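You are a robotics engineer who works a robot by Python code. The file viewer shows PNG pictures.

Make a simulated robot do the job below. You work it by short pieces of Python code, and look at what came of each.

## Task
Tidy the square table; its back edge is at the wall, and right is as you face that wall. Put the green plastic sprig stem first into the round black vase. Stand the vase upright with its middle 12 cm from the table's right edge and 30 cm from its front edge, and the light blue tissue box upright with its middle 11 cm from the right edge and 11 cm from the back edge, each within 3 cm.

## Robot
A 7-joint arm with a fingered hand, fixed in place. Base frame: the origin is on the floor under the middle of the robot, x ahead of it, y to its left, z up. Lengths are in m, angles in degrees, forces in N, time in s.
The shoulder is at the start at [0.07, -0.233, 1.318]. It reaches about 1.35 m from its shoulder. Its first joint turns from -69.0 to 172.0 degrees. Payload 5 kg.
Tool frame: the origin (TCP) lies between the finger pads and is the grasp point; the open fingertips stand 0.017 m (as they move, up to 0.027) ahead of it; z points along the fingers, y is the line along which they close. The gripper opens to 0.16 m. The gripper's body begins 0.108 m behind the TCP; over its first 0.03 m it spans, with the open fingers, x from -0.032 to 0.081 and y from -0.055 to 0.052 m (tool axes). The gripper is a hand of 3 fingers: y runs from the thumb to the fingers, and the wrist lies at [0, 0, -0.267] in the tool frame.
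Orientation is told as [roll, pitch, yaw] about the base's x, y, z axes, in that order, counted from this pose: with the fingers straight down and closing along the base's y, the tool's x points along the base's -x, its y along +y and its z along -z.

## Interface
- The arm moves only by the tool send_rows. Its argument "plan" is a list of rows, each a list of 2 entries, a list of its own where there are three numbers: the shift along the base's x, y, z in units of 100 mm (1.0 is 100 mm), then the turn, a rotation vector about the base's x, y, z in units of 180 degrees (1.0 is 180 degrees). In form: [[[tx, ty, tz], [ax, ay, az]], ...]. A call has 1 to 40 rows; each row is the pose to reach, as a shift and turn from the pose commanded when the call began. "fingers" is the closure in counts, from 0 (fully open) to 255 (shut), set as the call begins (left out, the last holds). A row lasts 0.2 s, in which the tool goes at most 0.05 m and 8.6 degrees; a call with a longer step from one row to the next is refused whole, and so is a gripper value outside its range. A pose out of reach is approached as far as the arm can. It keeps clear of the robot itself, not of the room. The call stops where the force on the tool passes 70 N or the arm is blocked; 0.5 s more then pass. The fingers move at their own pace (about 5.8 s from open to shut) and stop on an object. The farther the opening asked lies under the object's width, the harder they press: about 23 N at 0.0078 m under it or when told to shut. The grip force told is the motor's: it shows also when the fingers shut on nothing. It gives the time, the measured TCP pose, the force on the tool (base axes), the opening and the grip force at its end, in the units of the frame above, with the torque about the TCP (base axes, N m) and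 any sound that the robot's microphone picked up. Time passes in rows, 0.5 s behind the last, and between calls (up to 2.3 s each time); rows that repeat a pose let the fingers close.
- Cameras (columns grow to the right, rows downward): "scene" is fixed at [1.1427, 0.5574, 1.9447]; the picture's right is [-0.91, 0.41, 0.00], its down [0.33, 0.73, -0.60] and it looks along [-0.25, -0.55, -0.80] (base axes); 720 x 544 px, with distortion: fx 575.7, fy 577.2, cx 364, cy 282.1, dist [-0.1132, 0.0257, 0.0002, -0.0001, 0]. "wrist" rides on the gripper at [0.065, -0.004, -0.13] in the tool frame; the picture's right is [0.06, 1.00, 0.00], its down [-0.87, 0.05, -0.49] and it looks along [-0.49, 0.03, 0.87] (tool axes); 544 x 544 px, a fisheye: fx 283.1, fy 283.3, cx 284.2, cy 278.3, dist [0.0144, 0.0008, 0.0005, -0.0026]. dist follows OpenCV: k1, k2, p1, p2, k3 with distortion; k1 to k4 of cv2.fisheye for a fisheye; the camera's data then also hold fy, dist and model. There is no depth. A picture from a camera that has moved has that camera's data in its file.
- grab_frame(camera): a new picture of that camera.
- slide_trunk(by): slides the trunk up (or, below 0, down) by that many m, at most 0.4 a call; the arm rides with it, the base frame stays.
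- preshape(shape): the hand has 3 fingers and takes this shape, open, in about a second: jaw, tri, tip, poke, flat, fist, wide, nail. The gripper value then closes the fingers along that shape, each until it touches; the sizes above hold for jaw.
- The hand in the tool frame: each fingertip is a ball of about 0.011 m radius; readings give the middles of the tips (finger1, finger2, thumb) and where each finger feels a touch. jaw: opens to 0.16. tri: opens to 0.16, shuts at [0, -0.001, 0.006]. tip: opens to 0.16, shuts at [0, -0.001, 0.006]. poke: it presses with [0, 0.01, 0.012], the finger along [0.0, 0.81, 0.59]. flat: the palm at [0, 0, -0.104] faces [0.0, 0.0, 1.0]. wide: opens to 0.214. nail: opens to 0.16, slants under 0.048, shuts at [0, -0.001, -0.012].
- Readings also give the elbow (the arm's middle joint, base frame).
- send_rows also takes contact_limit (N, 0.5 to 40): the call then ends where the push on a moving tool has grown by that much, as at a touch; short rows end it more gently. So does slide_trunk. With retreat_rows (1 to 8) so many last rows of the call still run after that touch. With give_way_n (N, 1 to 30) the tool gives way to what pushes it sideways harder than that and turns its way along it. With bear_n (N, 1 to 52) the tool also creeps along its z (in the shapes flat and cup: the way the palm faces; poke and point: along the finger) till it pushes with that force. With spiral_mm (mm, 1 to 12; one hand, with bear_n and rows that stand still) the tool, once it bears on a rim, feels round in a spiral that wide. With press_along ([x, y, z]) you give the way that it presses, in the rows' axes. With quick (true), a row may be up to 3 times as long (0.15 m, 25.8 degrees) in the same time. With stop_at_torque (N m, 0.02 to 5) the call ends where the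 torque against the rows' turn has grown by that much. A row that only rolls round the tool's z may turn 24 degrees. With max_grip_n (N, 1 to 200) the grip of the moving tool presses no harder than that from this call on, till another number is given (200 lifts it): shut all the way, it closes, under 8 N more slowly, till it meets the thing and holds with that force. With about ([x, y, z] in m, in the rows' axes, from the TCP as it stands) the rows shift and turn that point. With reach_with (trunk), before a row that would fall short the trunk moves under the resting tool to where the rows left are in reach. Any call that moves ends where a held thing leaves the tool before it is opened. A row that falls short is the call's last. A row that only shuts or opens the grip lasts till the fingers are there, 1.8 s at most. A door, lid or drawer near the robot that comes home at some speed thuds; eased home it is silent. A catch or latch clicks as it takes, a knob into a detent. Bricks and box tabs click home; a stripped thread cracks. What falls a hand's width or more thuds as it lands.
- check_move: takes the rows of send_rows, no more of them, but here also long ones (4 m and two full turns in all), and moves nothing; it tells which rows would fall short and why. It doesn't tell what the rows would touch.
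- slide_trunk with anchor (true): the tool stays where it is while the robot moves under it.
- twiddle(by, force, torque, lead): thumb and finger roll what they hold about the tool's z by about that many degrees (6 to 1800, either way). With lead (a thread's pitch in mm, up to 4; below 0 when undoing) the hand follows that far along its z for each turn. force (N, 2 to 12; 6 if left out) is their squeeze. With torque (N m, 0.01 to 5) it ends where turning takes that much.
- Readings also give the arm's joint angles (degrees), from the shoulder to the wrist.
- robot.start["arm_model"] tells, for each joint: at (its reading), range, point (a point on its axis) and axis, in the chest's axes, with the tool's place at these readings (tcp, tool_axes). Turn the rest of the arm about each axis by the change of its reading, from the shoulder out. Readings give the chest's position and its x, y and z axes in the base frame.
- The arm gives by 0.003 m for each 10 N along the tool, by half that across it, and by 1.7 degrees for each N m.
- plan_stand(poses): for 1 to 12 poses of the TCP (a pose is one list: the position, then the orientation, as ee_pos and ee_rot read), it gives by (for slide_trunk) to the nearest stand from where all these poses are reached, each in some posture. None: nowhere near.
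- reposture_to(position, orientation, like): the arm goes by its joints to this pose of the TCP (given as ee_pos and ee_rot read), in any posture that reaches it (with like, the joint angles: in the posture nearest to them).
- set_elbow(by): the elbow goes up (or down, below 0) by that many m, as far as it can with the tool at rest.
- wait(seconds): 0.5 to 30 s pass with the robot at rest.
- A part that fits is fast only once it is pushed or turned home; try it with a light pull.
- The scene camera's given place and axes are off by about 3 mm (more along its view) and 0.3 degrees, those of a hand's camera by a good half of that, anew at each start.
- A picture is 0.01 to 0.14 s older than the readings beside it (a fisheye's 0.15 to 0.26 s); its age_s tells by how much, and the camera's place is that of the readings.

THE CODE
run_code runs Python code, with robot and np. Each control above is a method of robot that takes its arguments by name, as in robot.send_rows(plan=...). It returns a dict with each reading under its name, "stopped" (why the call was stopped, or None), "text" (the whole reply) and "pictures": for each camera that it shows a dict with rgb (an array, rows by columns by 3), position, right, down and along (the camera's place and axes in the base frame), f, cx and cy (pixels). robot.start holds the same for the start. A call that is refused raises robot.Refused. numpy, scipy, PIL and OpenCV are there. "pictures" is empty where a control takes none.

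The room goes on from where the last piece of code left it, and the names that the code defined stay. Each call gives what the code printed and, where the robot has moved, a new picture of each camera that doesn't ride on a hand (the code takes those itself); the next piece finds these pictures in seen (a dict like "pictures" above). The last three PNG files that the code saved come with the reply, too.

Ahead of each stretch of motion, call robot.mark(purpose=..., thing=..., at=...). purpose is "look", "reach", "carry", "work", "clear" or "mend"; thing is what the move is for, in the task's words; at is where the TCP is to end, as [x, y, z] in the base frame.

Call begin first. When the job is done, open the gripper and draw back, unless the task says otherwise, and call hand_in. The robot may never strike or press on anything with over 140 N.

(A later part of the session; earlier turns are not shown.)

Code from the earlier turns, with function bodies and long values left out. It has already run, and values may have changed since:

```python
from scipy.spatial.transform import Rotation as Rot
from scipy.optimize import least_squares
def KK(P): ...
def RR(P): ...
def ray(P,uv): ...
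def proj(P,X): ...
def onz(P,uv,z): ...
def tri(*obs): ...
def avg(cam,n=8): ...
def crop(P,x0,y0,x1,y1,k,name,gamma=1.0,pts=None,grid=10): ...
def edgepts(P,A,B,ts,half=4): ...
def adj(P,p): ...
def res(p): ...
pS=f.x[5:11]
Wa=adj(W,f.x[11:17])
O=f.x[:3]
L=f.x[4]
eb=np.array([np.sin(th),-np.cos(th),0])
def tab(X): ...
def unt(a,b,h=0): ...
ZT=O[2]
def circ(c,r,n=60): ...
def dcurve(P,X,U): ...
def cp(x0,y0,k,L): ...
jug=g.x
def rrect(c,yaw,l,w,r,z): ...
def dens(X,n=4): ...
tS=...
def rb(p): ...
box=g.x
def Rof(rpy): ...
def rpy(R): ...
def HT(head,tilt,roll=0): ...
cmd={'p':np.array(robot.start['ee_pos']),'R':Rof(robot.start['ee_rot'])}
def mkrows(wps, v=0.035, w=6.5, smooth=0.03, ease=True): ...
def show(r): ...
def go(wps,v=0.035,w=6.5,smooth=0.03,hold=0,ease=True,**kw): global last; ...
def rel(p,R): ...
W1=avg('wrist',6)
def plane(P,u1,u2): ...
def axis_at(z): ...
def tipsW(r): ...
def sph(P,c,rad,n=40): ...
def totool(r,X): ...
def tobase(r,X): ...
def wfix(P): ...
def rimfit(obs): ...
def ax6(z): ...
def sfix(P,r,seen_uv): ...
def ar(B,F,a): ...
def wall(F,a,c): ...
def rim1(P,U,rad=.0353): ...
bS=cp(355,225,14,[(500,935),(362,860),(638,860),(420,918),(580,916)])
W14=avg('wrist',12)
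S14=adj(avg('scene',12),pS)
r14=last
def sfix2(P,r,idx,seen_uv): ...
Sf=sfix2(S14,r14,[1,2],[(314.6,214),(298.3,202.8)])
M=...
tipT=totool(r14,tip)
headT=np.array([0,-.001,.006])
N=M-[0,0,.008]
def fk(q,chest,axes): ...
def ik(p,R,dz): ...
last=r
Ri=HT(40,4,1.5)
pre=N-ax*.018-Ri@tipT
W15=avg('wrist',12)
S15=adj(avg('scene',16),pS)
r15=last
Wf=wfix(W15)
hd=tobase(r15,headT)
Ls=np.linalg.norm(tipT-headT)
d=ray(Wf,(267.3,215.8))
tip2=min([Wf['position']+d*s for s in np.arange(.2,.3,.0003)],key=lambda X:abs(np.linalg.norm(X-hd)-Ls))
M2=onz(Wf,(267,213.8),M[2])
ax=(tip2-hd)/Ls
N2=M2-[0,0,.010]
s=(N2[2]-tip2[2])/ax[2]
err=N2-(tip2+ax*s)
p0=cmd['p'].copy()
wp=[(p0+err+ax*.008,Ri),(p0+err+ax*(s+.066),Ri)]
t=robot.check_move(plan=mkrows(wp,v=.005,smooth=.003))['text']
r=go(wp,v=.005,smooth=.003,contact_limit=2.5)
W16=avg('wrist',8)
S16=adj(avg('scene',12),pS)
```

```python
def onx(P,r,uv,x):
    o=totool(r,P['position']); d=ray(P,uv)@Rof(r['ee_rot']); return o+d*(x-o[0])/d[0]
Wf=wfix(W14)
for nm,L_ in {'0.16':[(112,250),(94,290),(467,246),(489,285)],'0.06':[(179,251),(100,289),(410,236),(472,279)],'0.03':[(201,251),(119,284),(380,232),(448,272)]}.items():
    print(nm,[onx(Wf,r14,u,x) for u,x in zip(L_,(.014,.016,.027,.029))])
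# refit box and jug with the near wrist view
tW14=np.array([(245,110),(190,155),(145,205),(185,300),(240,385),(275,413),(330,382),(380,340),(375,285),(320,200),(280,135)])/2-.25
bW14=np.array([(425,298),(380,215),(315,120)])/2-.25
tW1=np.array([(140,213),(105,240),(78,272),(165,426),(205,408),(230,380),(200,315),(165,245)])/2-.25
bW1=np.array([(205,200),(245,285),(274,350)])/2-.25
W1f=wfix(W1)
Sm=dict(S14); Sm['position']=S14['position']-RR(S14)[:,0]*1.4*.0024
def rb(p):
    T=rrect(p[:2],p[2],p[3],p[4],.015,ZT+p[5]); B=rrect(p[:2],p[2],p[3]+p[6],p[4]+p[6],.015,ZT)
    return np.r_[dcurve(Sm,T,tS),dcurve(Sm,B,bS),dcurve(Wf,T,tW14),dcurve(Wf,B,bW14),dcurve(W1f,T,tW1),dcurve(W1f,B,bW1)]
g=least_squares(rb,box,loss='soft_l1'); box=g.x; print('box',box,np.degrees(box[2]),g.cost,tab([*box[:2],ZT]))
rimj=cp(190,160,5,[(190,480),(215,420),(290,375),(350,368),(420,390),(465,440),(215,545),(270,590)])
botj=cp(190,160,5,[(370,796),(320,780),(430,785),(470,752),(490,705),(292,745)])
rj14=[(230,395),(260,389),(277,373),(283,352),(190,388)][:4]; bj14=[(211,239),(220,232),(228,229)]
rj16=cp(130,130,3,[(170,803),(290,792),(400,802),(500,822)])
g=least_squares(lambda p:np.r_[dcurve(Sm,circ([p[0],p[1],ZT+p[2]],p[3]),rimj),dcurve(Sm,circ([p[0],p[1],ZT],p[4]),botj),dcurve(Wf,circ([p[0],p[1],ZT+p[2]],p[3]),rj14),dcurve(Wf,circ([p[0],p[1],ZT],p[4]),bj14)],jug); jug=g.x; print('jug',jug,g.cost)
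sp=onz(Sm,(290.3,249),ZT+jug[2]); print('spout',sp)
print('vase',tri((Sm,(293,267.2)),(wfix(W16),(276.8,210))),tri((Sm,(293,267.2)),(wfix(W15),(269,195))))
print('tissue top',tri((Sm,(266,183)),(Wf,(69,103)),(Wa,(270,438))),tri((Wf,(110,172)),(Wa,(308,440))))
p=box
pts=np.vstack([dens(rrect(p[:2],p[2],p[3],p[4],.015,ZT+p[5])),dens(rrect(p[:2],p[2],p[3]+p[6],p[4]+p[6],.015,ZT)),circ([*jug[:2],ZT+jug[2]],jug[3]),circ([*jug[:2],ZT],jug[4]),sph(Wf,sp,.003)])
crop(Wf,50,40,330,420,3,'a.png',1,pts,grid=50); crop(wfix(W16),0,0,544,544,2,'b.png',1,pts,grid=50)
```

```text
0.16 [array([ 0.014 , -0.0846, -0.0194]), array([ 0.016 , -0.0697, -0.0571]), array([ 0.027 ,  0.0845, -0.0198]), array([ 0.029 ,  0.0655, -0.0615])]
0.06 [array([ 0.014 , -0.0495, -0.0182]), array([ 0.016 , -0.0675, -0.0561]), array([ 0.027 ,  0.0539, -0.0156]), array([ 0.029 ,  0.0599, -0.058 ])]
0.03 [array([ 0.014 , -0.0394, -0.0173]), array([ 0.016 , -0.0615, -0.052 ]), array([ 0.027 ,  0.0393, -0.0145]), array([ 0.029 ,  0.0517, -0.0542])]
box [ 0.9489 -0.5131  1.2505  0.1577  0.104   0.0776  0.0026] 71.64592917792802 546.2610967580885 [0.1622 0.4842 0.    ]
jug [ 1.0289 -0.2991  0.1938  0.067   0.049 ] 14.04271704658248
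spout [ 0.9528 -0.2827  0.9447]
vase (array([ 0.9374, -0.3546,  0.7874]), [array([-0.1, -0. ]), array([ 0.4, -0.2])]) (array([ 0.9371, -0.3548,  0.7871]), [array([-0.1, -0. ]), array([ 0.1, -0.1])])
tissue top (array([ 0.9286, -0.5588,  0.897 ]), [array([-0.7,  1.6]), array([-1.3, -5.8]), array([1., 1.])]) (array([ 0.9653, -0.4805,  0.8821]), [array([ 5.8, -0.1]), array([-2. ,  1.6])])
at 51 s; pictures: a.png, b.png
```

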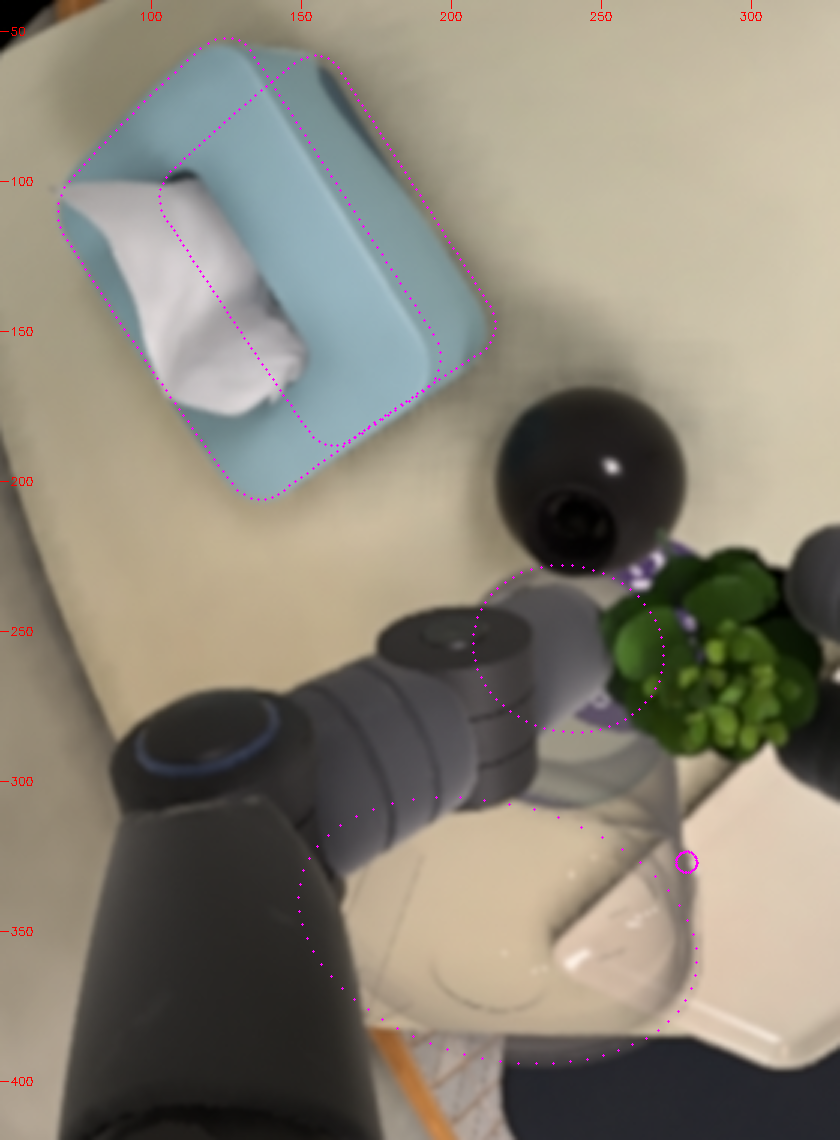

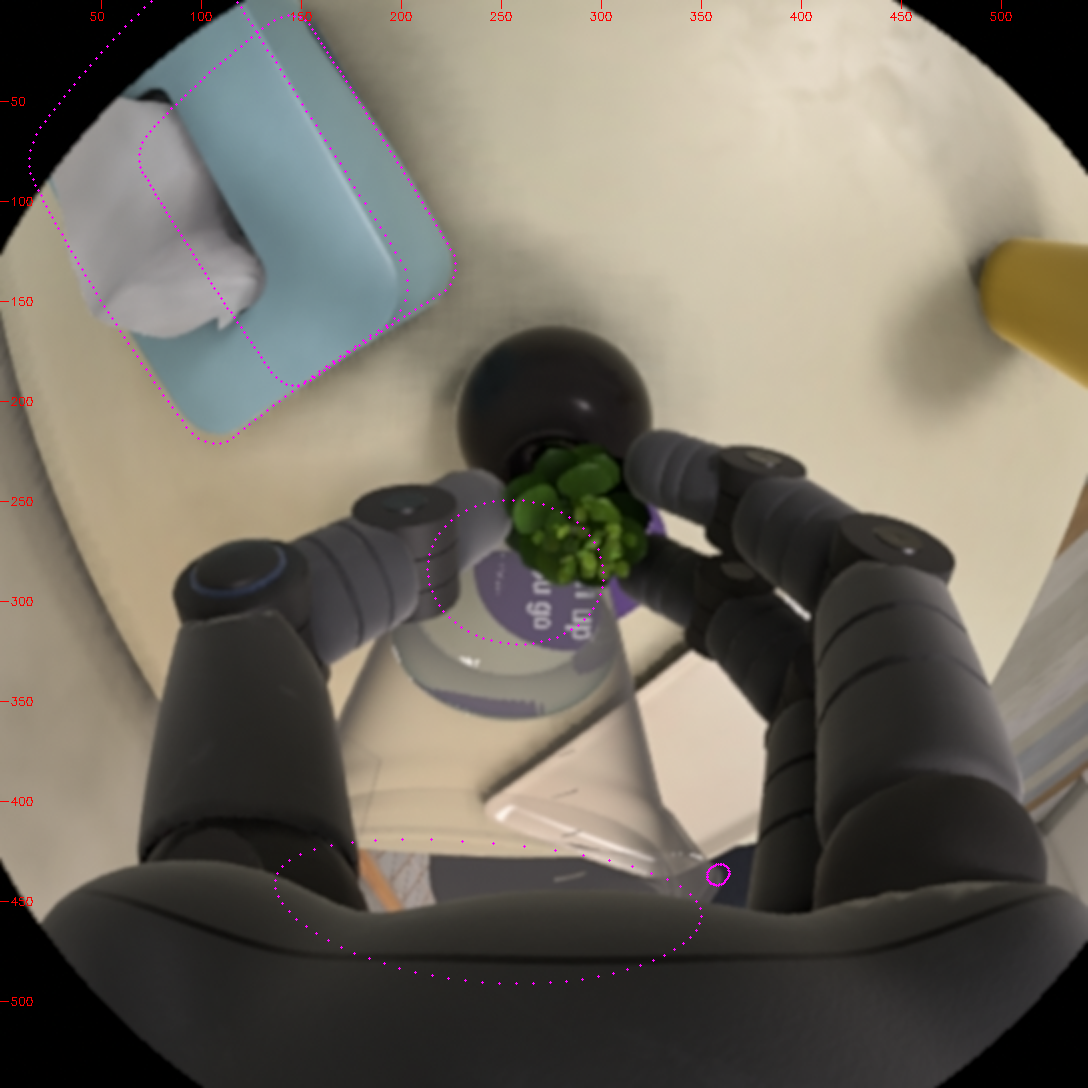

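```python
bS=cp(235,175,9,[(200,735),(380,727),(515,600),(510,400)])
g=least_squares(rb,box,loss='soft_l1'); box=g.x; print('box',box,np.degrees(box[2]),g.cost,tab([*box[:2],ZT]))
V=np.array([.9375,-.3543,.787])
def hand(w):
    S_=[]
    def cap(a,b,r0,r1=None):
        r1=r0 if r1 is None else r1
        for t in np.linspace(0,1,5): S_.append([*(np.array(a)*(1-t)+np.array(b)*t),r0*(1-t)+r1*t])
    dip=np.interp(w,[.03,.06,.1,.16,.214],[.040,.053,.067,.085,.105]); pip=np.interp(w,[.03,.06,.16,.214],[.06,.067,.070,.085])
    cap([0,-w/2-.012,.005],[0,-dip,-.018],.012,.015); cap([0,-dip,-.018],[0,-pip,-.056],.015,.018); cap([0,-pip,-.056],[0,-.04,-.11],.018)
    for x in (-.015,.015):
        cap([x,w/2+.011,.006],[x,dip,-.017],.011,.014); cap([x,dip,-.017],[x,pip-.005,-.058],.014,.016); cap([x,pip-.005,-.058],[x,.036,-.11],.016)
    nf=len(S_)
    for z in (-.125,-.15):
        for x in (-.014,.014): cap([x,-.036,z],[x,.036,z],.022)
    cap([0,0,-.17],[0,0,-.27],.035,.05)
    cap([.065,-.004,-.128],[.072,-.004,-.15],.023)
    return np.array(S_),nf
def sdbox(X,c,yaw,hl,hw,z0,z1,rr):
    d=X[:,:2]-c; u=d@[np.cos(yaw),np.sin(yaw)]; v=d@[-np.sin(yaw),np.cos(yaw)]
    q=np.c_[abs(u)-hl+rr,abs(v)-hw+rr]; d2=np.linalg.norm(np.maximum(q,0),axis=1)+np.minimum(q.max(1),0)-rr
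    q=np.c_[d2,np.maximum(X[:,2]-z1,z0-X[:,2])]; return np.linalg.norm(np.maximum(q,0),axis=1)+np.minimum(q.max(1),0)
def sdcone(X,c,h,r1,r0):
    rr=r0+(r1-r0)*np.clip((X[:,2]-ZT)/h,0,1); q=np.c_[np.linalg.norm(X[:,:2]-c,axis=1)-rr,X[:,2]-ZT-h]
    return np.linalg.norm(np.maximum(q,0),axis=1)+np.minimum(q.max(1),0)
def sdseg(X,a,b,r):
    a=np.array(a);b=np.array(b); t=np.clip((X-a)@(b-a)/((b-a)@(b-a)),0,1); return np.linalg.norm(X-a-t[:,None]*(b-a),axis=1)-r
def clear(p,R,w,V=V,bx=None):
    bx=box if bx is None else bx
    Hs,nf=hand(w); X=np.array(p)+Hs[:,:3]@R.T; r_=Hs[:,3]
    o={'box':sdbox(X,bx[:2],bx[2],bx[3]/2+.002,bx[4]/2+.002,ZT,ZT+bx[5],.015),'tissue':sdbox(X,bx[:2],bx[2],.045,.014,ZT,.893,.01),
    'jug':np.minimum(sdcone(X,jug[:2],jug[2],jug[3],.052),sdseg(X,sp,sp+[.02,-.004,-.04],.006)),'ball':np.linalg.norm(X-V,axis=1)-.039,
    'sprig':sdseg(X,V+[0,0,.06],V+[0,0,.09],.024),'table':X[:,2]-ZT,'wall':L+.003-(X-O)@eb,'cup':sdcone(X,np.array([.718,-.227]),.102,.037,.028)}
    return {k:round(float((v-r_).min())*1000) for k,v in o.items()}
print('now',clear(cmd['p'],cmd['R'],.03))
for hd_ in (40,48,55,62):
    for tl in (20,28,36):
        for rl in (0,-10,-20):
            R=HT(hd_,tl,rl); c=clear(V-.002*R[:,2],R,.098); print(hd_,tl,rl,{k:c[k] for k in ('box','tissue','jug','ball','sprig','table')})
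```

```text
box [ 0.9481 -0.5131  1.225   0.1574  0.1041  0.0778 -0.0004] 70.18539768278505 24.36436040559655 [0.1617 0.4837 0.    ]
now {'box': 56, 'tissue': 60, 'jug': 33, 'ball': 40, 'sprig': -14, 'table': 112, 'wall': 265, 'cup': 158}
40 20 0 {'box': 0, 'tissue': 32, 'jug': 47, 'ball': 10, 'sprig': 0, 'table': 16}
40 20 -10 {'box': 5, 'tissue': 38, 'jug': 49, 'ball': 10, 'sprig': 1, 'table': 6}
40 20 -20 {'box': 9, 'tissue': 46, 'jug': 45, 'ball': 10, 'sprig': -2, 'table': -3}
40 28 0 {'box': -6, 'tissue': 27, 'jug': 47, 'ball': 10, 'sprig': 9, 'table': 14}
40 28 -10 {'box': -1, 'tissue': 32, 'jug': 48, 'ball': 10, 'sprig': 10, 'table': 5}
40 28 -20 {'box': 3, 'tissue': 42, 'jug': 43, 'ball': 10, 'sprig': 9, 'table': -3}
40 36 0 {'box': -13, 'tissue': 22, 'jug': 46, 'ball': 10, 'sprig': 21, 'table': 13}
40 36 -10 {'box': -9, 'tissue': 28, 'jug': 48, 'ball': 10, 'sprig': 22, 'table': 5}
40 36 -20 {'box': -5, 'tissue': 38, 'jug': 42, 'ball': 10, 'sprig': 19, 'table': -3}
48 20 0 {'box': 7, 'tissue': 34, 'jug': 39, 'ball': 10, 'sprig': 0, 'table': 16}
48 20 -10 {'box': 11, 'tissue': 41, 'jug': 42, 'ball': 10, 'sprig': 1, 'table': 6}
48 20 -20 {'box': 14, 'tissue': 47, 'jug': 44, 'ball': 10, 'sprig': -2, 'table': -3}
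48 28 0 {'box': -1, 'tissue': 30, 'jug': 39, 'ball': 10, 'sprig': 9, 'table': 14}
48 28 -10 {'box': 3, 'tissue': 34, 'jug': 42, 'ball': 10, 'sprig': 10, 'table': 5}
48 28 -20 {'box': 7, 'tissue': 41, 'jug': 46, 'ball': 10, 'sprig': 9, 'table': -3}
48 36 0 {'box': -9, 'tissue': 24, 'jug': 38, 'ball': 10, 'sprig': 21, 'table': 13}
48 36 -10 {'box': -5, 'tissue': 28, 'jug': 43, 'ball': 10, 'sprig': 22, 'table': 5}
48 36 -20 {'box': -1, 'tissue': 35, 'jug': 48, 'ball': 10, 'sprig': 19, 'table': -3}
55 20 0 {'box': 13, 'tissue': 30, 'jug': 32, 'ball': 10, 'sprig': 0, 'table': 16}
55 20 -10 {'box': 16, 'tissue': 46, 'jug': 34, 'ball': 10, 'sprig': 1, 'table': 6}
55 20 -20 {'box': 19, 'tissue': 49, 'jug': 37, 'ball': 10, 'sprig': -2, 'table': -3}
55 28 0 {'box': 5, 'tissue': 22, 'jug': 31, 'ball': 10, 'sprig': 9, 'table': 14}
55 28 -10 {'box': 8, 'tissue': 38, 'jug': 35, 'ball': 10, 'sprig': 10, 'table': 5}
55 28 -20 {'box': 11, 'tissue': 41, 'jug': 39, 'ball': 10, 'sprig': 9, 'table': -3}
55 36 0 {'box': -3, 'tissue': 19, 'jug': 31, 'ball': 10, 'sprig': 21, 'table': 13}
55 36 -10 {'box': 0, 'tissue': 31, 'jug': 36, 'ball': 10, 'sprig': 22, 'table': 5}
55 36 -20 {'box': 2, 'tissue': 34, 'jug': 41, 'ball': 10, 'sprig': 19, 'table': -3}
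62 20 0 {'box': 20, 'tissue': 28, 'jug': 24, 'ball': 10, 'sprig': 0, 'table': 16}
62 20 -10 {'box': 22, 'tissue': 44, 'jug': 27, 'ball': 10, 'sprig': 1, 'table': 6}
62 20 -20 {'box': 24, 'tissue': 53, 'jug': 30, 'ball': 10, 'sprig': -2, 'table': -3}
62 28 0 {'box': 12, 'tissue': 17, 'jug': 24, 'ball': 10, 'sprig': 9, 'table': 14}
62 28 -10 {'box': 13, 'tissue': 35, 'jug': 28, 'ball': 10, 'sprig': 10, 'table': 5}
62 28 -20 {'box': 15, 'tissue': 44, 'jug': 32, 'ball': 10, 'sprig': 9, 'table': -3}
62 36 0 {'box': 4, 'tissue': 8, 'jug': 23, 'ball': 10, 'sprig': 21, 'table': 13}
62 36 -10 {'box': 4, 'tissue': 31, 'jug': 29, 'ball': 10, 'sprig': 22, 'table': 5}
62 36 -20 {'box': 6, 'tissue': 35, 'jug': 34, 'ball': 10, 'sprig': 19, 'table': -3}
at 51 s; pictures: none, as the robot has not moved
```

```python
def rowposes(rows): return [(cmd['p']+np.array(a)/10,Rot.from_rotvec(np.array(b)*np.pi).as_matrix()@cmd['R']) for a,b in rows]
def sweep(rows,w0,w1,**kw):
    cs=[clear(p,R,float(w0+np.clip(w1-w0,-.0055*(i+1),.0055*(i+1))),**kw) for i,(p,R) in enumerate(rowposes(rows))]
    return {k:min(c[k] for c in cs) for k in cs[0]},[c['sprig'] for c in cs]
Rv=HT(63,26,-6); Gv=V-.003*Rv[:,2]; print(clear(Gv,Rv,.098))
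mid=np.array([.928,-.362,.845]); Rm_=HT(59,22,-5)
wp=[(cmd['p']+[0,0,-.003],HT(44,8,0)),(mid,Rm_)]
rows=mkrows(wp,v=.006,w=2.6,smooth=.01); print(len(rows),sweep(rows,.03,.098))
t=robot.check_move(plan=rows+[rel(Gv,Rv)])['text']; print(t); assert 'every row' in t
c,_=sweep(rows,.03,.098); assert c['jug']>15 and c['box']>15
robot.mark(purpose='clear',thing='green plastic sprig',at=list(map(float,mid)))
r=go(wp,v=.006,w=2.6,smooth=.01,fingers=99)
W17=avg('wrist',8); S17=adj(avg('scene',12),pS); r17=last
crop(wfix(W17),0,0,544,544,2,'a.png',0.7,sph(W17,V,.039),grid=50)
crop(S17,245,195,345,295,10,'b.png',0.55,grid=5)
```

```text
{'box': 16, 'tissue': 29, 'jug': 26, 'ball': 10, 'sprig': 9, 'table': 10, 'wall': 252, 'cup': 134}
12 ({'box': 33, 'tissue': 39, 'jug': 35, 'ball': 27, 'sprig': -11, 'table': 67, 'wall': 254, 'cup': 132}, [-11, -9, -6, -3, 0, 3, 6, 10, 13, 16, 18, 21])
every row is in reach
fingertips at the last pose, as now bent (base frame): [[0.913, -0.354, 0.775], [0.925, -0.329, 0.787], [0.962, -0.367, 0.788]]
12 rows; stopped: None
clock: 53.5
ee_pos: [0.9291, -0.3607, 0.8433]
ee_rot: [-5.1, -22.0, 59.3]
contact_force: [0.0, -1.0, 0.5]
wrist_torque: [0.01, 0.01, 0.0]
gripper_width: 0.0966
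grasp_force: 0.1
shape: jaw
fingertips: [[0.0157, 0.0588, 0.007], [-0.0153, 0.0594, 0.0069], [-0.0003, -0.0601, 0.005]]
joint angles: [-58.9, 134.3, 47.4, 89.0, -46.8, 22.2, -10.3]
elbow: [0.4337, -0.6143, 1.2889]
joints allow a turn about the tool's z of: [180.0, -170.0]
trunk travel left (down, up): [-0.489, 0.451]
chest position: [0.0046, -0.0049, 1.0978]
chest axes: [[1.0, 0.0, -0.0047], [0.0, 1.0, 0.0049], [0.0047, -0.0049, 1.0]]
at 54 s; pictures: scene, a.png, b.png
```

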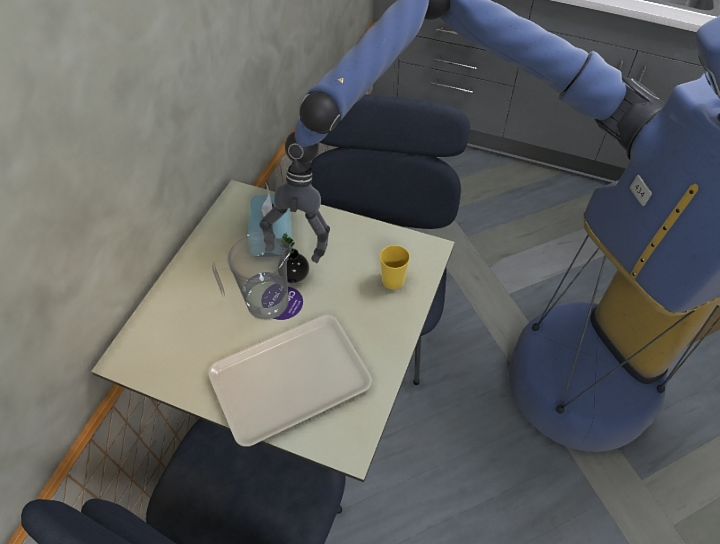

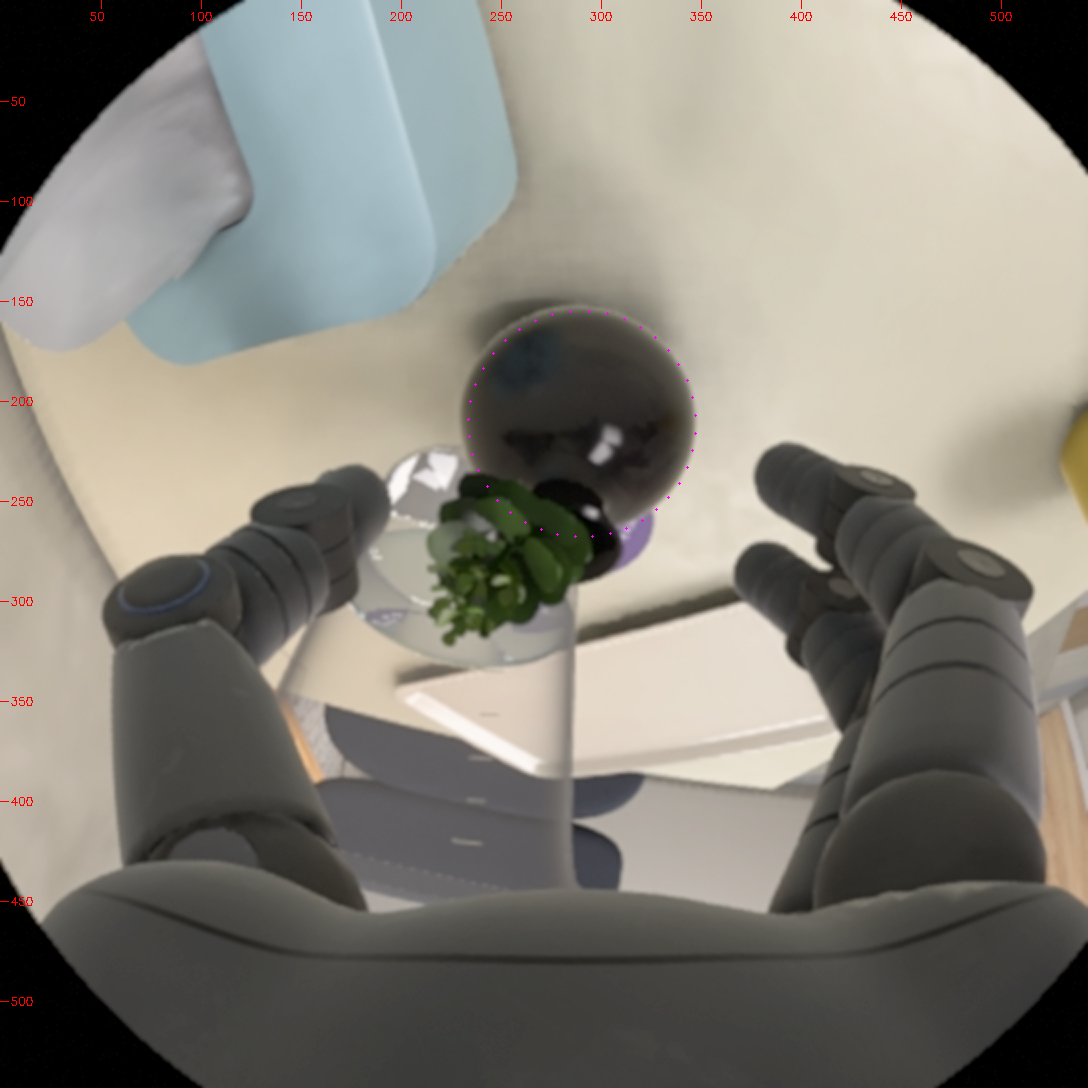

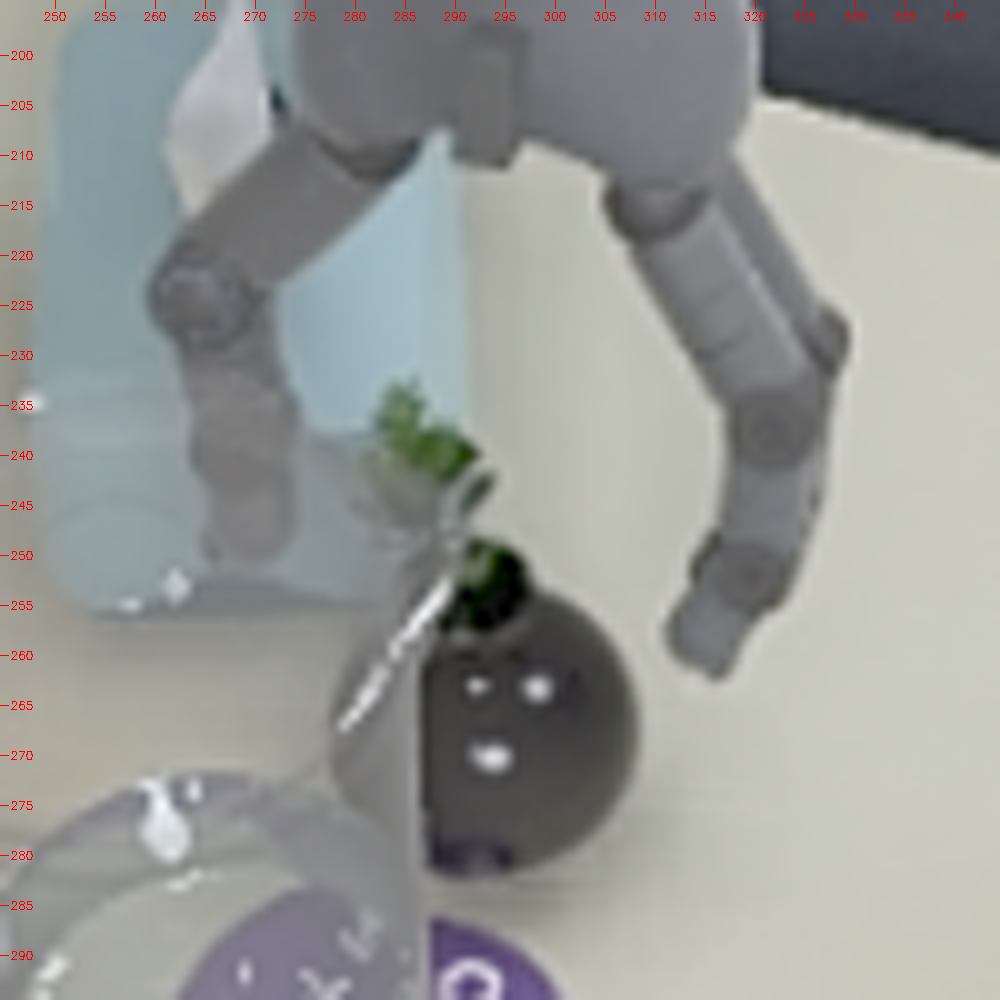

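```python
Sf=sfix2(S17,r17,[1,2],[(315,258),(269.5,246.5)]); Wf=wfix(W17)
Tt,e=tri((Sf,(284.5,234)),(Wf,(228,310))); print('top',Tt,e)
V2,e=tri((Sf,(293,267.2)),(Wf,(288.8,209.5))); print('ball',V2,e,np.sin(58.5/283)*np.linalg.norm(V2-Wf['position']))
Mm=V2+[0,0,.05]; a=(Tt-Mm)/np.linalg.norm(Tt-Mm); print(a)
for hd_,tl,rl in [(63,26,-6),(63,30,-8),(66,32,-8),(68,35,-8)]:
    R=HT(hd_,tl,rl); G_=V2-.003*R[:,2]; Hs,nf=hand(.076); X=G_+Hs[:,:3]@R.T
    s_=np.minimum(sdseg(X,Tt-a*.03,Tt-a*.045,.02),sdseg(X,Tt-a*.003,Tt-a*.02,.008))-Hs[:,3]
    print(hd_,tl,rl,(Tt-G_)@R,round(s_.min(),4),clear(G_,R,.097,V=V2))
```

```text
shift px [ 1.516  -1.7712]
top [ 0.9403 -0.3826  0.8817] [array([-0.3, -0.1]), array([ 2.2, -0.3])]
ball [ 0.9391 -0.3535  0.7825] [array([-0.3, -0. ]), array([ 0.9, -0.1])] 0.04065142087616781
[ 0.0211 -0.5093  0.8603]
63 26 -6 [-0.0207 -0.0247 -0.0952] 0.0038 {'box': 15, 'tissue': 28, 'jug': 25, 'ball': 10, 'sprig': 9, 'table': 6, 'wall': 251, 'cup': 135}
63 30 -8 [-0.0276 -0.0279 -0.0926] 0.0086 {'box': 10, 'tissue': 28, 'jug': 26, 'ball': 10, 'sprig': 14, 'table': 3, 'wall': 252, 'cup': 134}
66 32 -8 [-0.0304 -0.0264 -0.0922] 0.0098 {'box': 11, 'tissue': 23, 'jug': 23, 'ball': 10, 'sprig': 17, 'table': 3, 'wall': 251, 'cup': 135}
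68 35 -8 [-0.0351 -0.0253 -0.0908] 0.0129 {'box': 9, 'tissue': 18, 'jug': 21, 'ball': 10, 'sprig': 21, 'table': 3, 'wall': 249, 'cup': 137}
at 54 s; pictures: none, as the robot has not moved
```

```python
V=np.array([.9385,-.354,.7855])
Rv=HT(64,29,-6); Gv=V-.004*Rv[:,2]-.0005*Rv[:,1]; print(Gv,clear(Gv,Rv,.097,V=V))
cmd['p']=np.array(r17['ee_pos']); cmd['R']=Rof(r17['ee_rot'])
robot.mark(purpose='reach',thing='round black vase',at=list(map(float,Gv)))
print(sweep(mkrows([(Gv,Rv)],v=.006),.097,.097,V=V))
r=go([(Gv,Rv)],v=.006,contact_limit=4)
if not r['stopped'] and not r.get('touch'):
    r=robot.send_rows(plan=[[[0,0,0],[0,0,0]]]*2,fingers=255,max_grip_n=14); last=r; show(r)
def normals(r):
    for t,c in zip(r['fingertips'],r.get('touch') or []):
        if c: d=np.array(c)-t; print(d/np.linalg.norm(d))
normals(r)
W18=avg('wrist',6); S18=adj(avg('scene',8),pS); r18=last
crop(wfix(W18),0,0,544,544,2,'a.png',0.7,sph(W18,V,.04),grid=50)
crop(S18,245,195,345,295,10,'b.png',0.55,grid=5)
```

```text
[ 0.9377 -0.3558  0.789 ] {'box': 13, 'tissue': 24, 'jug': 25, 'ball': 10, 'sprig': 13, 'table': 9, 'wall': 250, 'cup': 136}
({'box': 13, 'tissue': 24, 'jug': 25, 'ball': 10, 'sprig': 13, 'table': 9, 'wall': 250, 'cup': 132}, [21, 22, 23, 23, 24, 23, 22, 21, 19, 16, 14, 13])
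12 rows; stopped: None
clock: 56.7
ee_pos: [0.9376, -0.3569, 0.789]
ee_rot: [-5.6, -28.9, 63.7]
contact_force: [0.0, 0.0, 0.0]
wrist_torque: [-0.01, 0.01, -0.01]
gripper_width: 0.0966
grasp_force: 0.0
shape: jaw
fingertips: [[0.0157, 0.0588, 0.007], [-0.0153, 0.0594, 0.0069], [-0.0003, -0.0601, 0.005]]
joint angles: [-60.6, 133.9, 40.2, 88.9, -31.2, 23.8, -11.3]
elbow: [0.4362, -0.6244, 1.2724]
joints allow a turn about the tool's z of: [180.0, -170.0]
trunk travel left (down, up): [-0.489, 0.451]
chest position: [0.005, -0.005, 1.0989]
chest axes: [[1.0, 0.0, -0.0047], [0.0, 1.0, 0.005], [0.0047, -0.005, 1.0]]
clock: 58.4
ee_pos: [0.9378, -0.3568, 0.789]
ee_rot: [-5.7, -28.8, 63.7]
contact_force: [0.5, 0.1, 0.1]
mean force: [-0.04, -0.03, 0.0]
wrist_torque: [-0.03, -0.03, 0.02]
gripper_width: 0.0714
grasp_force: 13.5
shape: jaw
fingertips: [[0.0137, 0.046, 0.0063], [-0.0155, 0.0469, 0.0066], [0.0005, -0.0484, 0.0053]]
touch: [[0.0131, 0.038, 0.007], [-0.0132, 0.0387, 0.0057], [-0.0007, -0.0391, 0.0061]]
joint angles: [-60.6, 133.9, 40.3, 89.0, -31.2, 23.7, -11.3]
elbow: [0.4362, -0.6244, 1.2724]
joints allow a turn about the tool's z of: [180.0, -170.0]
trunk travel left (down, up): [-0.489, 0.451]
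chest position: [0.005, -0.0049, 1.0989]
chest axes: [[1.0, 0.0, -0.0047], [0.0, 1.0, 0.0049], [0.0047, -0.0049, 1.0]]
[-0.0745 -0.9934  0.0869]
[ 0.2686 -0.9575 -0.1051]
[-0.1275  0.9882  0.085 ]
at 58 s; pictures: scene, a.png, b.png
```

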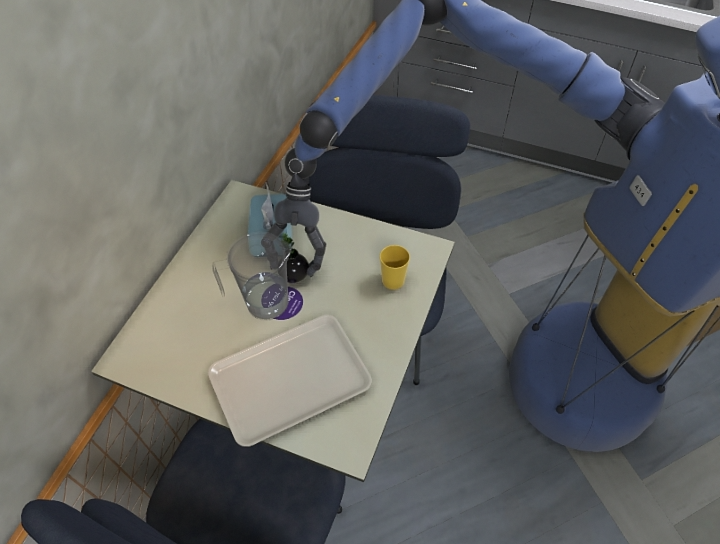

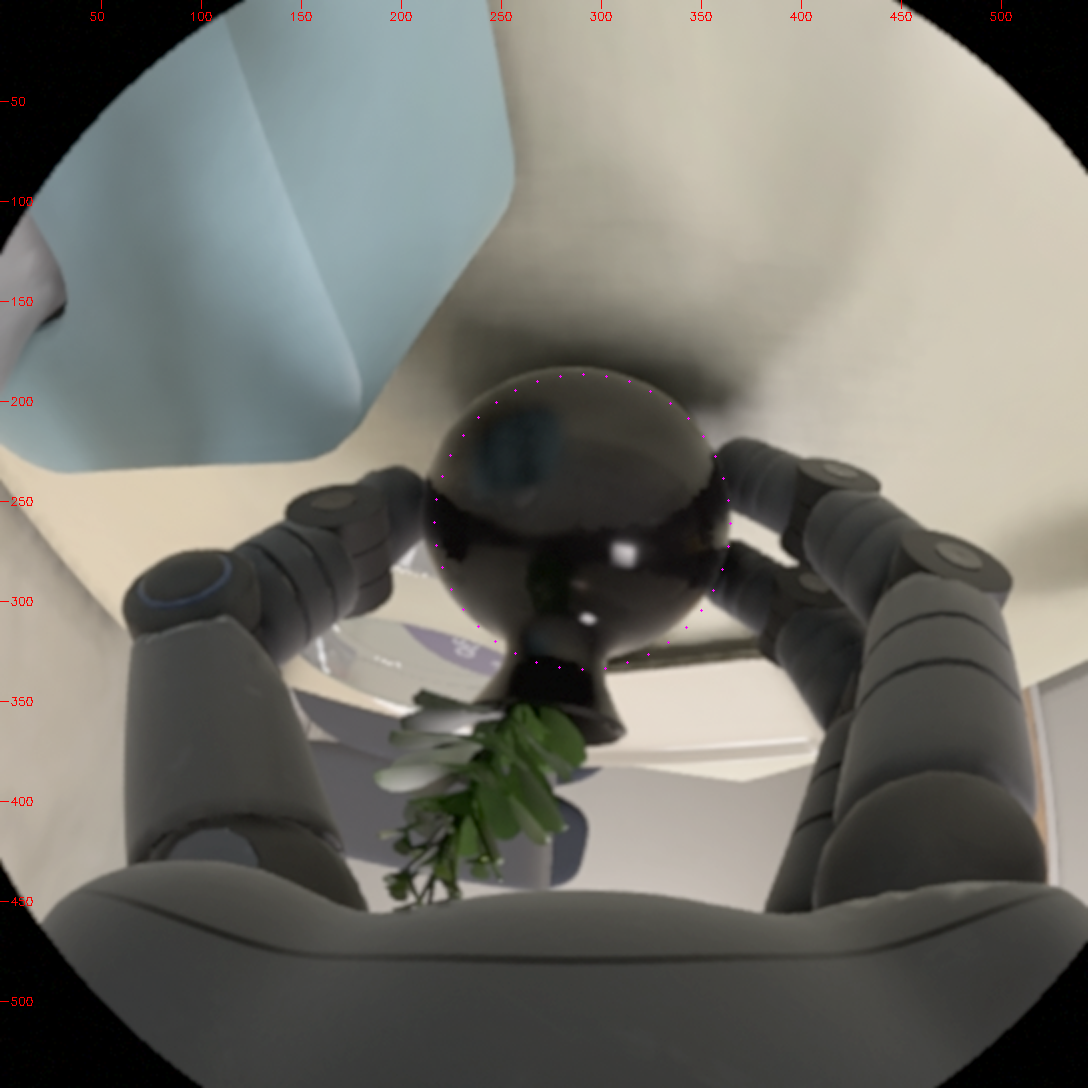

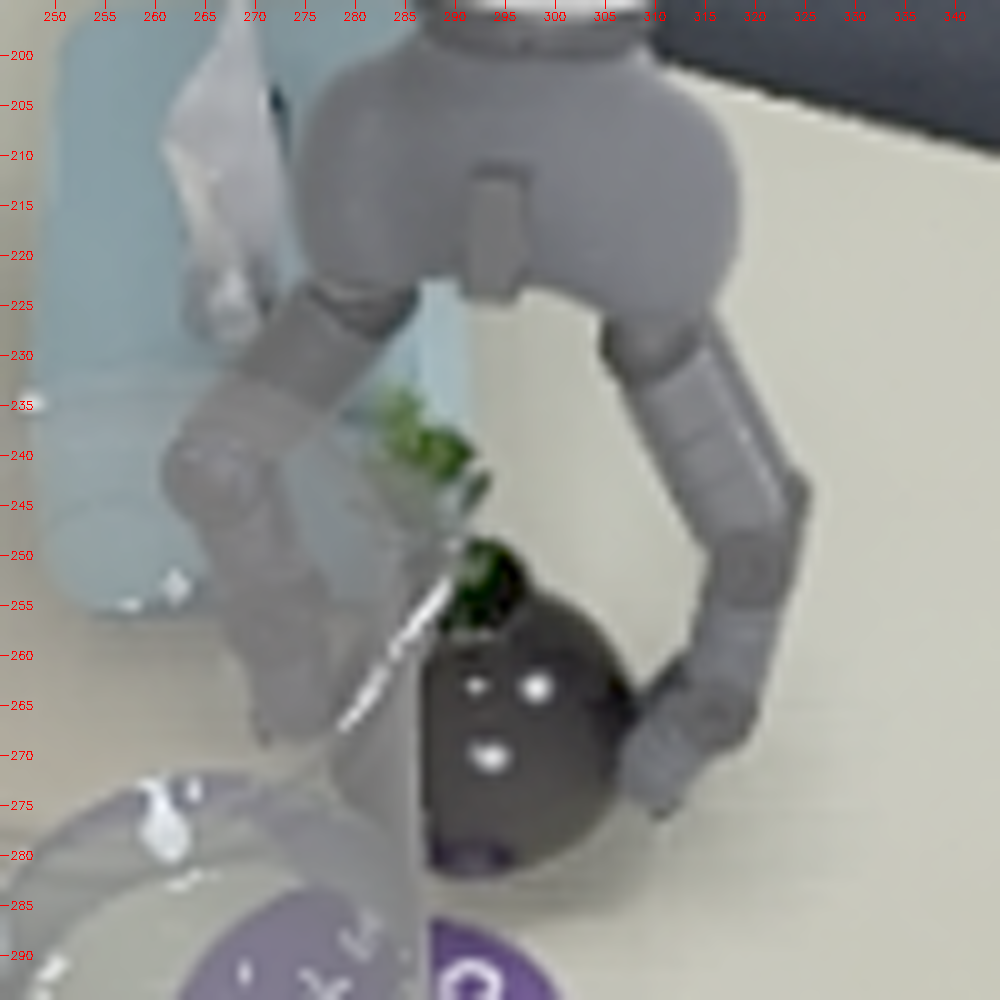

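```python
Vt=totool(r18,V); print(Vt)
tgt=unt(.12,.30)+[.002,0,0]; tgt[2]=V[2]
Rp=cmd['R']; Gp=tgt-(V-cmd['p']); print(Gp)
p0=cmd['p'].copy()
wp=[(p0+[-.008,-.002,.028],Rp),(p0+[-.085,-.002,.036],Rp),(Gp+[0,0,.03],Rp),(Gp+[0,0,.012],Rp)]
rows=mkrows(wp,v=.013,smooth=.02); print(len(rows),sweep(rows,.072,.072)[0])
B=np.array([p+(V-p0) for p,R in rowposes(rows)])
print('ball-box',(sdbox(B,box[:2],box[2],box[3]/2,box[4]/2,ZT,ZT+box[5],.015)-.04).min(),'ball-jug',(sdcone(B,jug[:2],jug[2],jug[3],.052)-.04).round(3))
t=robot.check_move(plan=rows+[rel(Gp,Rp)])['text']; print(t); assert 'every row' in t
c=sweep(rows,.072,.072)[0]; assert c['box']>10 and c['jug']>10 and c['tissue']>10
robot.mark(purpose='carry',thing='round black vase',at=list(map(float,Gp)))
r=go(wp,v=.013,smooth=.02); normals(r)
W19=avg('wrist',6); S19=adj(avg('scene',8),pS); r19=last
crop(wfix(W19),0,0,544,544,2,'a.png',0.7,sph(W19,tobase(r19,Vt),.04),grid=50)
crop(S19,225,165,385,325,6,'b.png',0.7)
```

```text
[-0.0008  0.001   0.0043]
[ 0.7906 -0.4135  0.789 ]
19 {'box': 14, 'tissue': 24, 'jug': 25, 'ball': -9, 'sprig': -2, 'table': 14, 'wall': 251, 'cup': 80}
ball-box 0.0302246695118868 ball-jug [0.012 0.014 0.017 0.024 0.034 0.045 0.056 0.068 0.079 0.09  0.102 0.113
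 0.124 0.136 0.148 0.158 0.165 0.167 0.167]
every row is in reach
fingertips at the last pose, as now bent (base frame): [[0.746, -0.402, 0.773], [0.757, -0.378, 0.788], [0.834, -0.436, 0.79]]
19 rows; stopped: None
clock: 62.5
ee_pos: [0.7913, -0.4133, 0.8016]
ee_rot: [-5.5, -28.9, 63.8]
contact_force: [0.0, 0.0, -1.5]
wrist_torque: [0.01, 0.02, 0.01]
gripper_width: 0.0716
grasp_force: 14.2
shape: jaw
fingertips: [[0.0149, 0.0464, 0.007], [-0.0149, 0.0484, 0.0061], [0.0005, -0.0484, 0.0053]]
touch: [[0.0128, 0.0385, 0.0073], [-0.0124, 0.0398, 0.007], [-0.001, -0.0389, 0.0074]]
joint angles: [-47.9, 119.1, 33.4, 106.7, -37.2, 17.7, -15.5]
elbow: [0.3084, -0.7127, 1.27]
joints allow a turn about the tool's z of: [190.0, -170.0]
trunk travel left (down, up): [-0.489, 0.451]
chest position: [0.0043, -0.006, 1.0988]
chest axes: [[1.0, -0.0001, -0.0038], [0.0001, 1.0, 0.0056], [0.0038, -0.0056, 1.0]]
[-0.2567 -0.9658  0.0367]
[ 0.2777 -0.9554  0.1   ]
[-0.1524  0.965   0.2133]
at 63 s; pictures: scene, a.png, b.png
```

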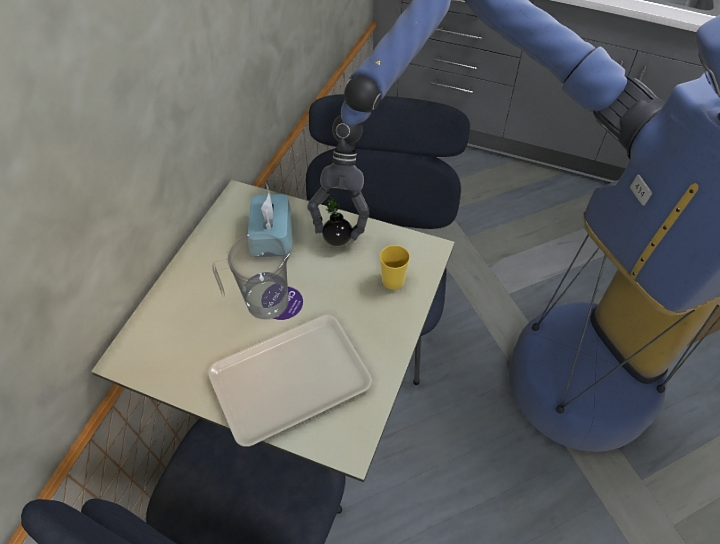

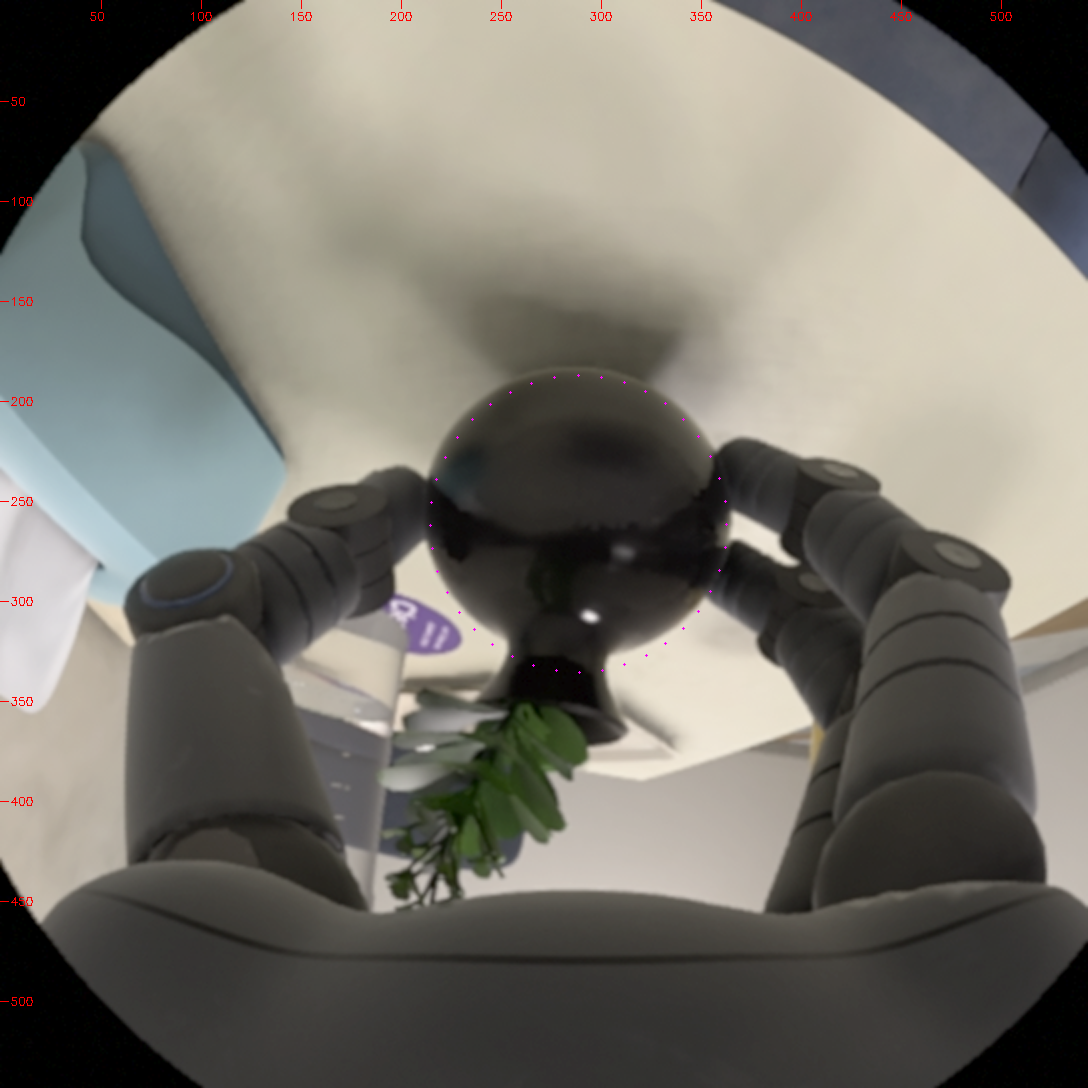

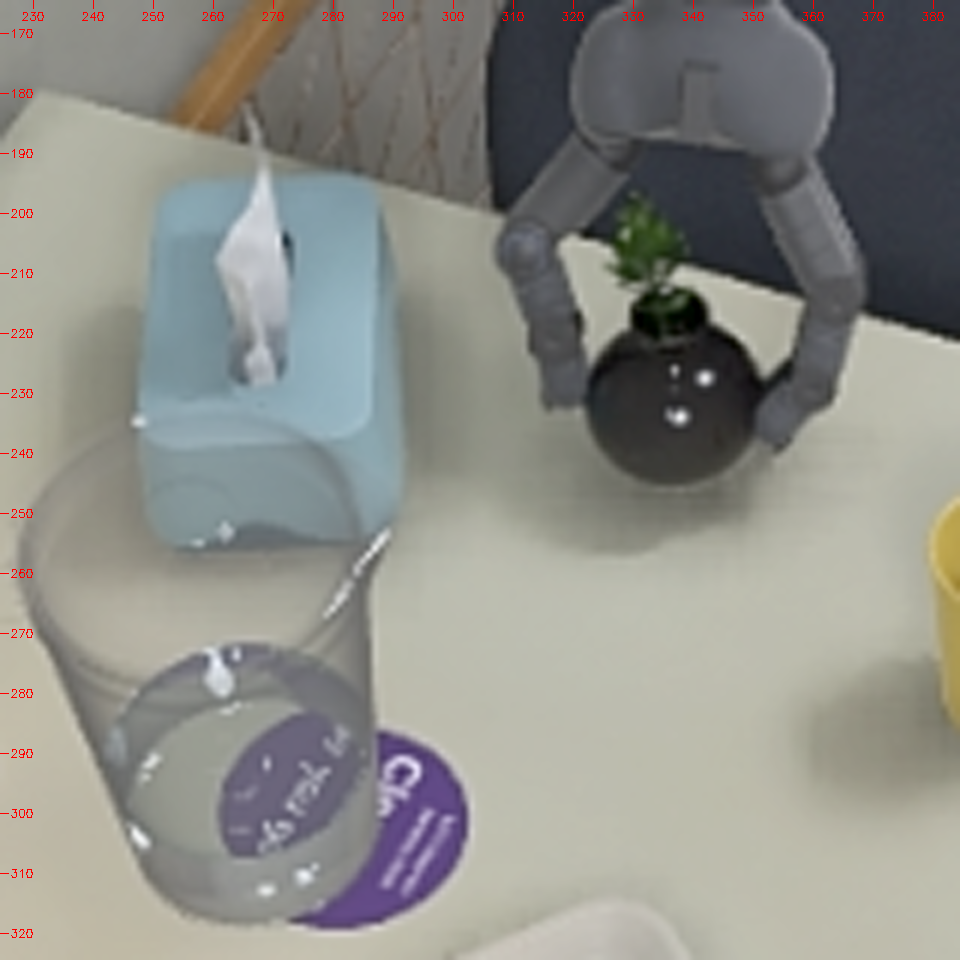

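```python
print(tab(onz(S19,(336.8,231),V[2]+.0015+.0125)))
r=go([(Gp-[0,0,.004],Rp)],v=.002,contact_limit=2.5)
S20=adj(avg('scene',8),pS); r20=last
crop(S20,295,175,380,265,10,'b.png',0.7)
```

```text
[0.1195 0.2977 0.0486]
11 rows; stopped: stopped in row 10: the force on the tool changed by as much as was asked; the commanded pose now lies on the row's line, as far along as the tool got
clock: 65.1
ee_pos: [0.7899, -0.4139, 0.7892]
ee_rot: [-5.5, -28.9, 63.8]
contact_force: [-0.2, -0.8, 0.5]
wrist_torque: [0.01, -0.05, -0.02]
gripper_width: 0.0716
grasp_force: 13.7
shape: jaw
fingertips: [[0.0149, 0.0464, 0.007], [-0.0149, 0.0484, 0.0061], [0.0005, -0.0484, 0.0053]]
touch: [[0.0129, 0.0383, 0.0068], [-0.0131, 0.0395, 0.0062], [-0.0015, -0.0387, 0.007]]
joint angles: [-48.8, 119.1, 33.1, 106.7, -36.2, 17.1, -15.7]
elbow: [0.3114, -0.7154, 1.2664]
joints allow a turn about the tool's z of: [190.0, -170.0]
trunk travel left (down, up): [-0.489, 0.451]
chest position: [0.0041, -0.0059, 1.0988]
chest axes: [[1.0, 0.0, -0.0036], [0.0, 1.0, 0.0056], [0.0036, -0.0056, 1.0]]
stopped in row 10: the force on the tool changed by as much as was asked; the commanded pose now lies on the row's line, as far along as the tool got
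at 65 s; pictures: scene, b.png
```

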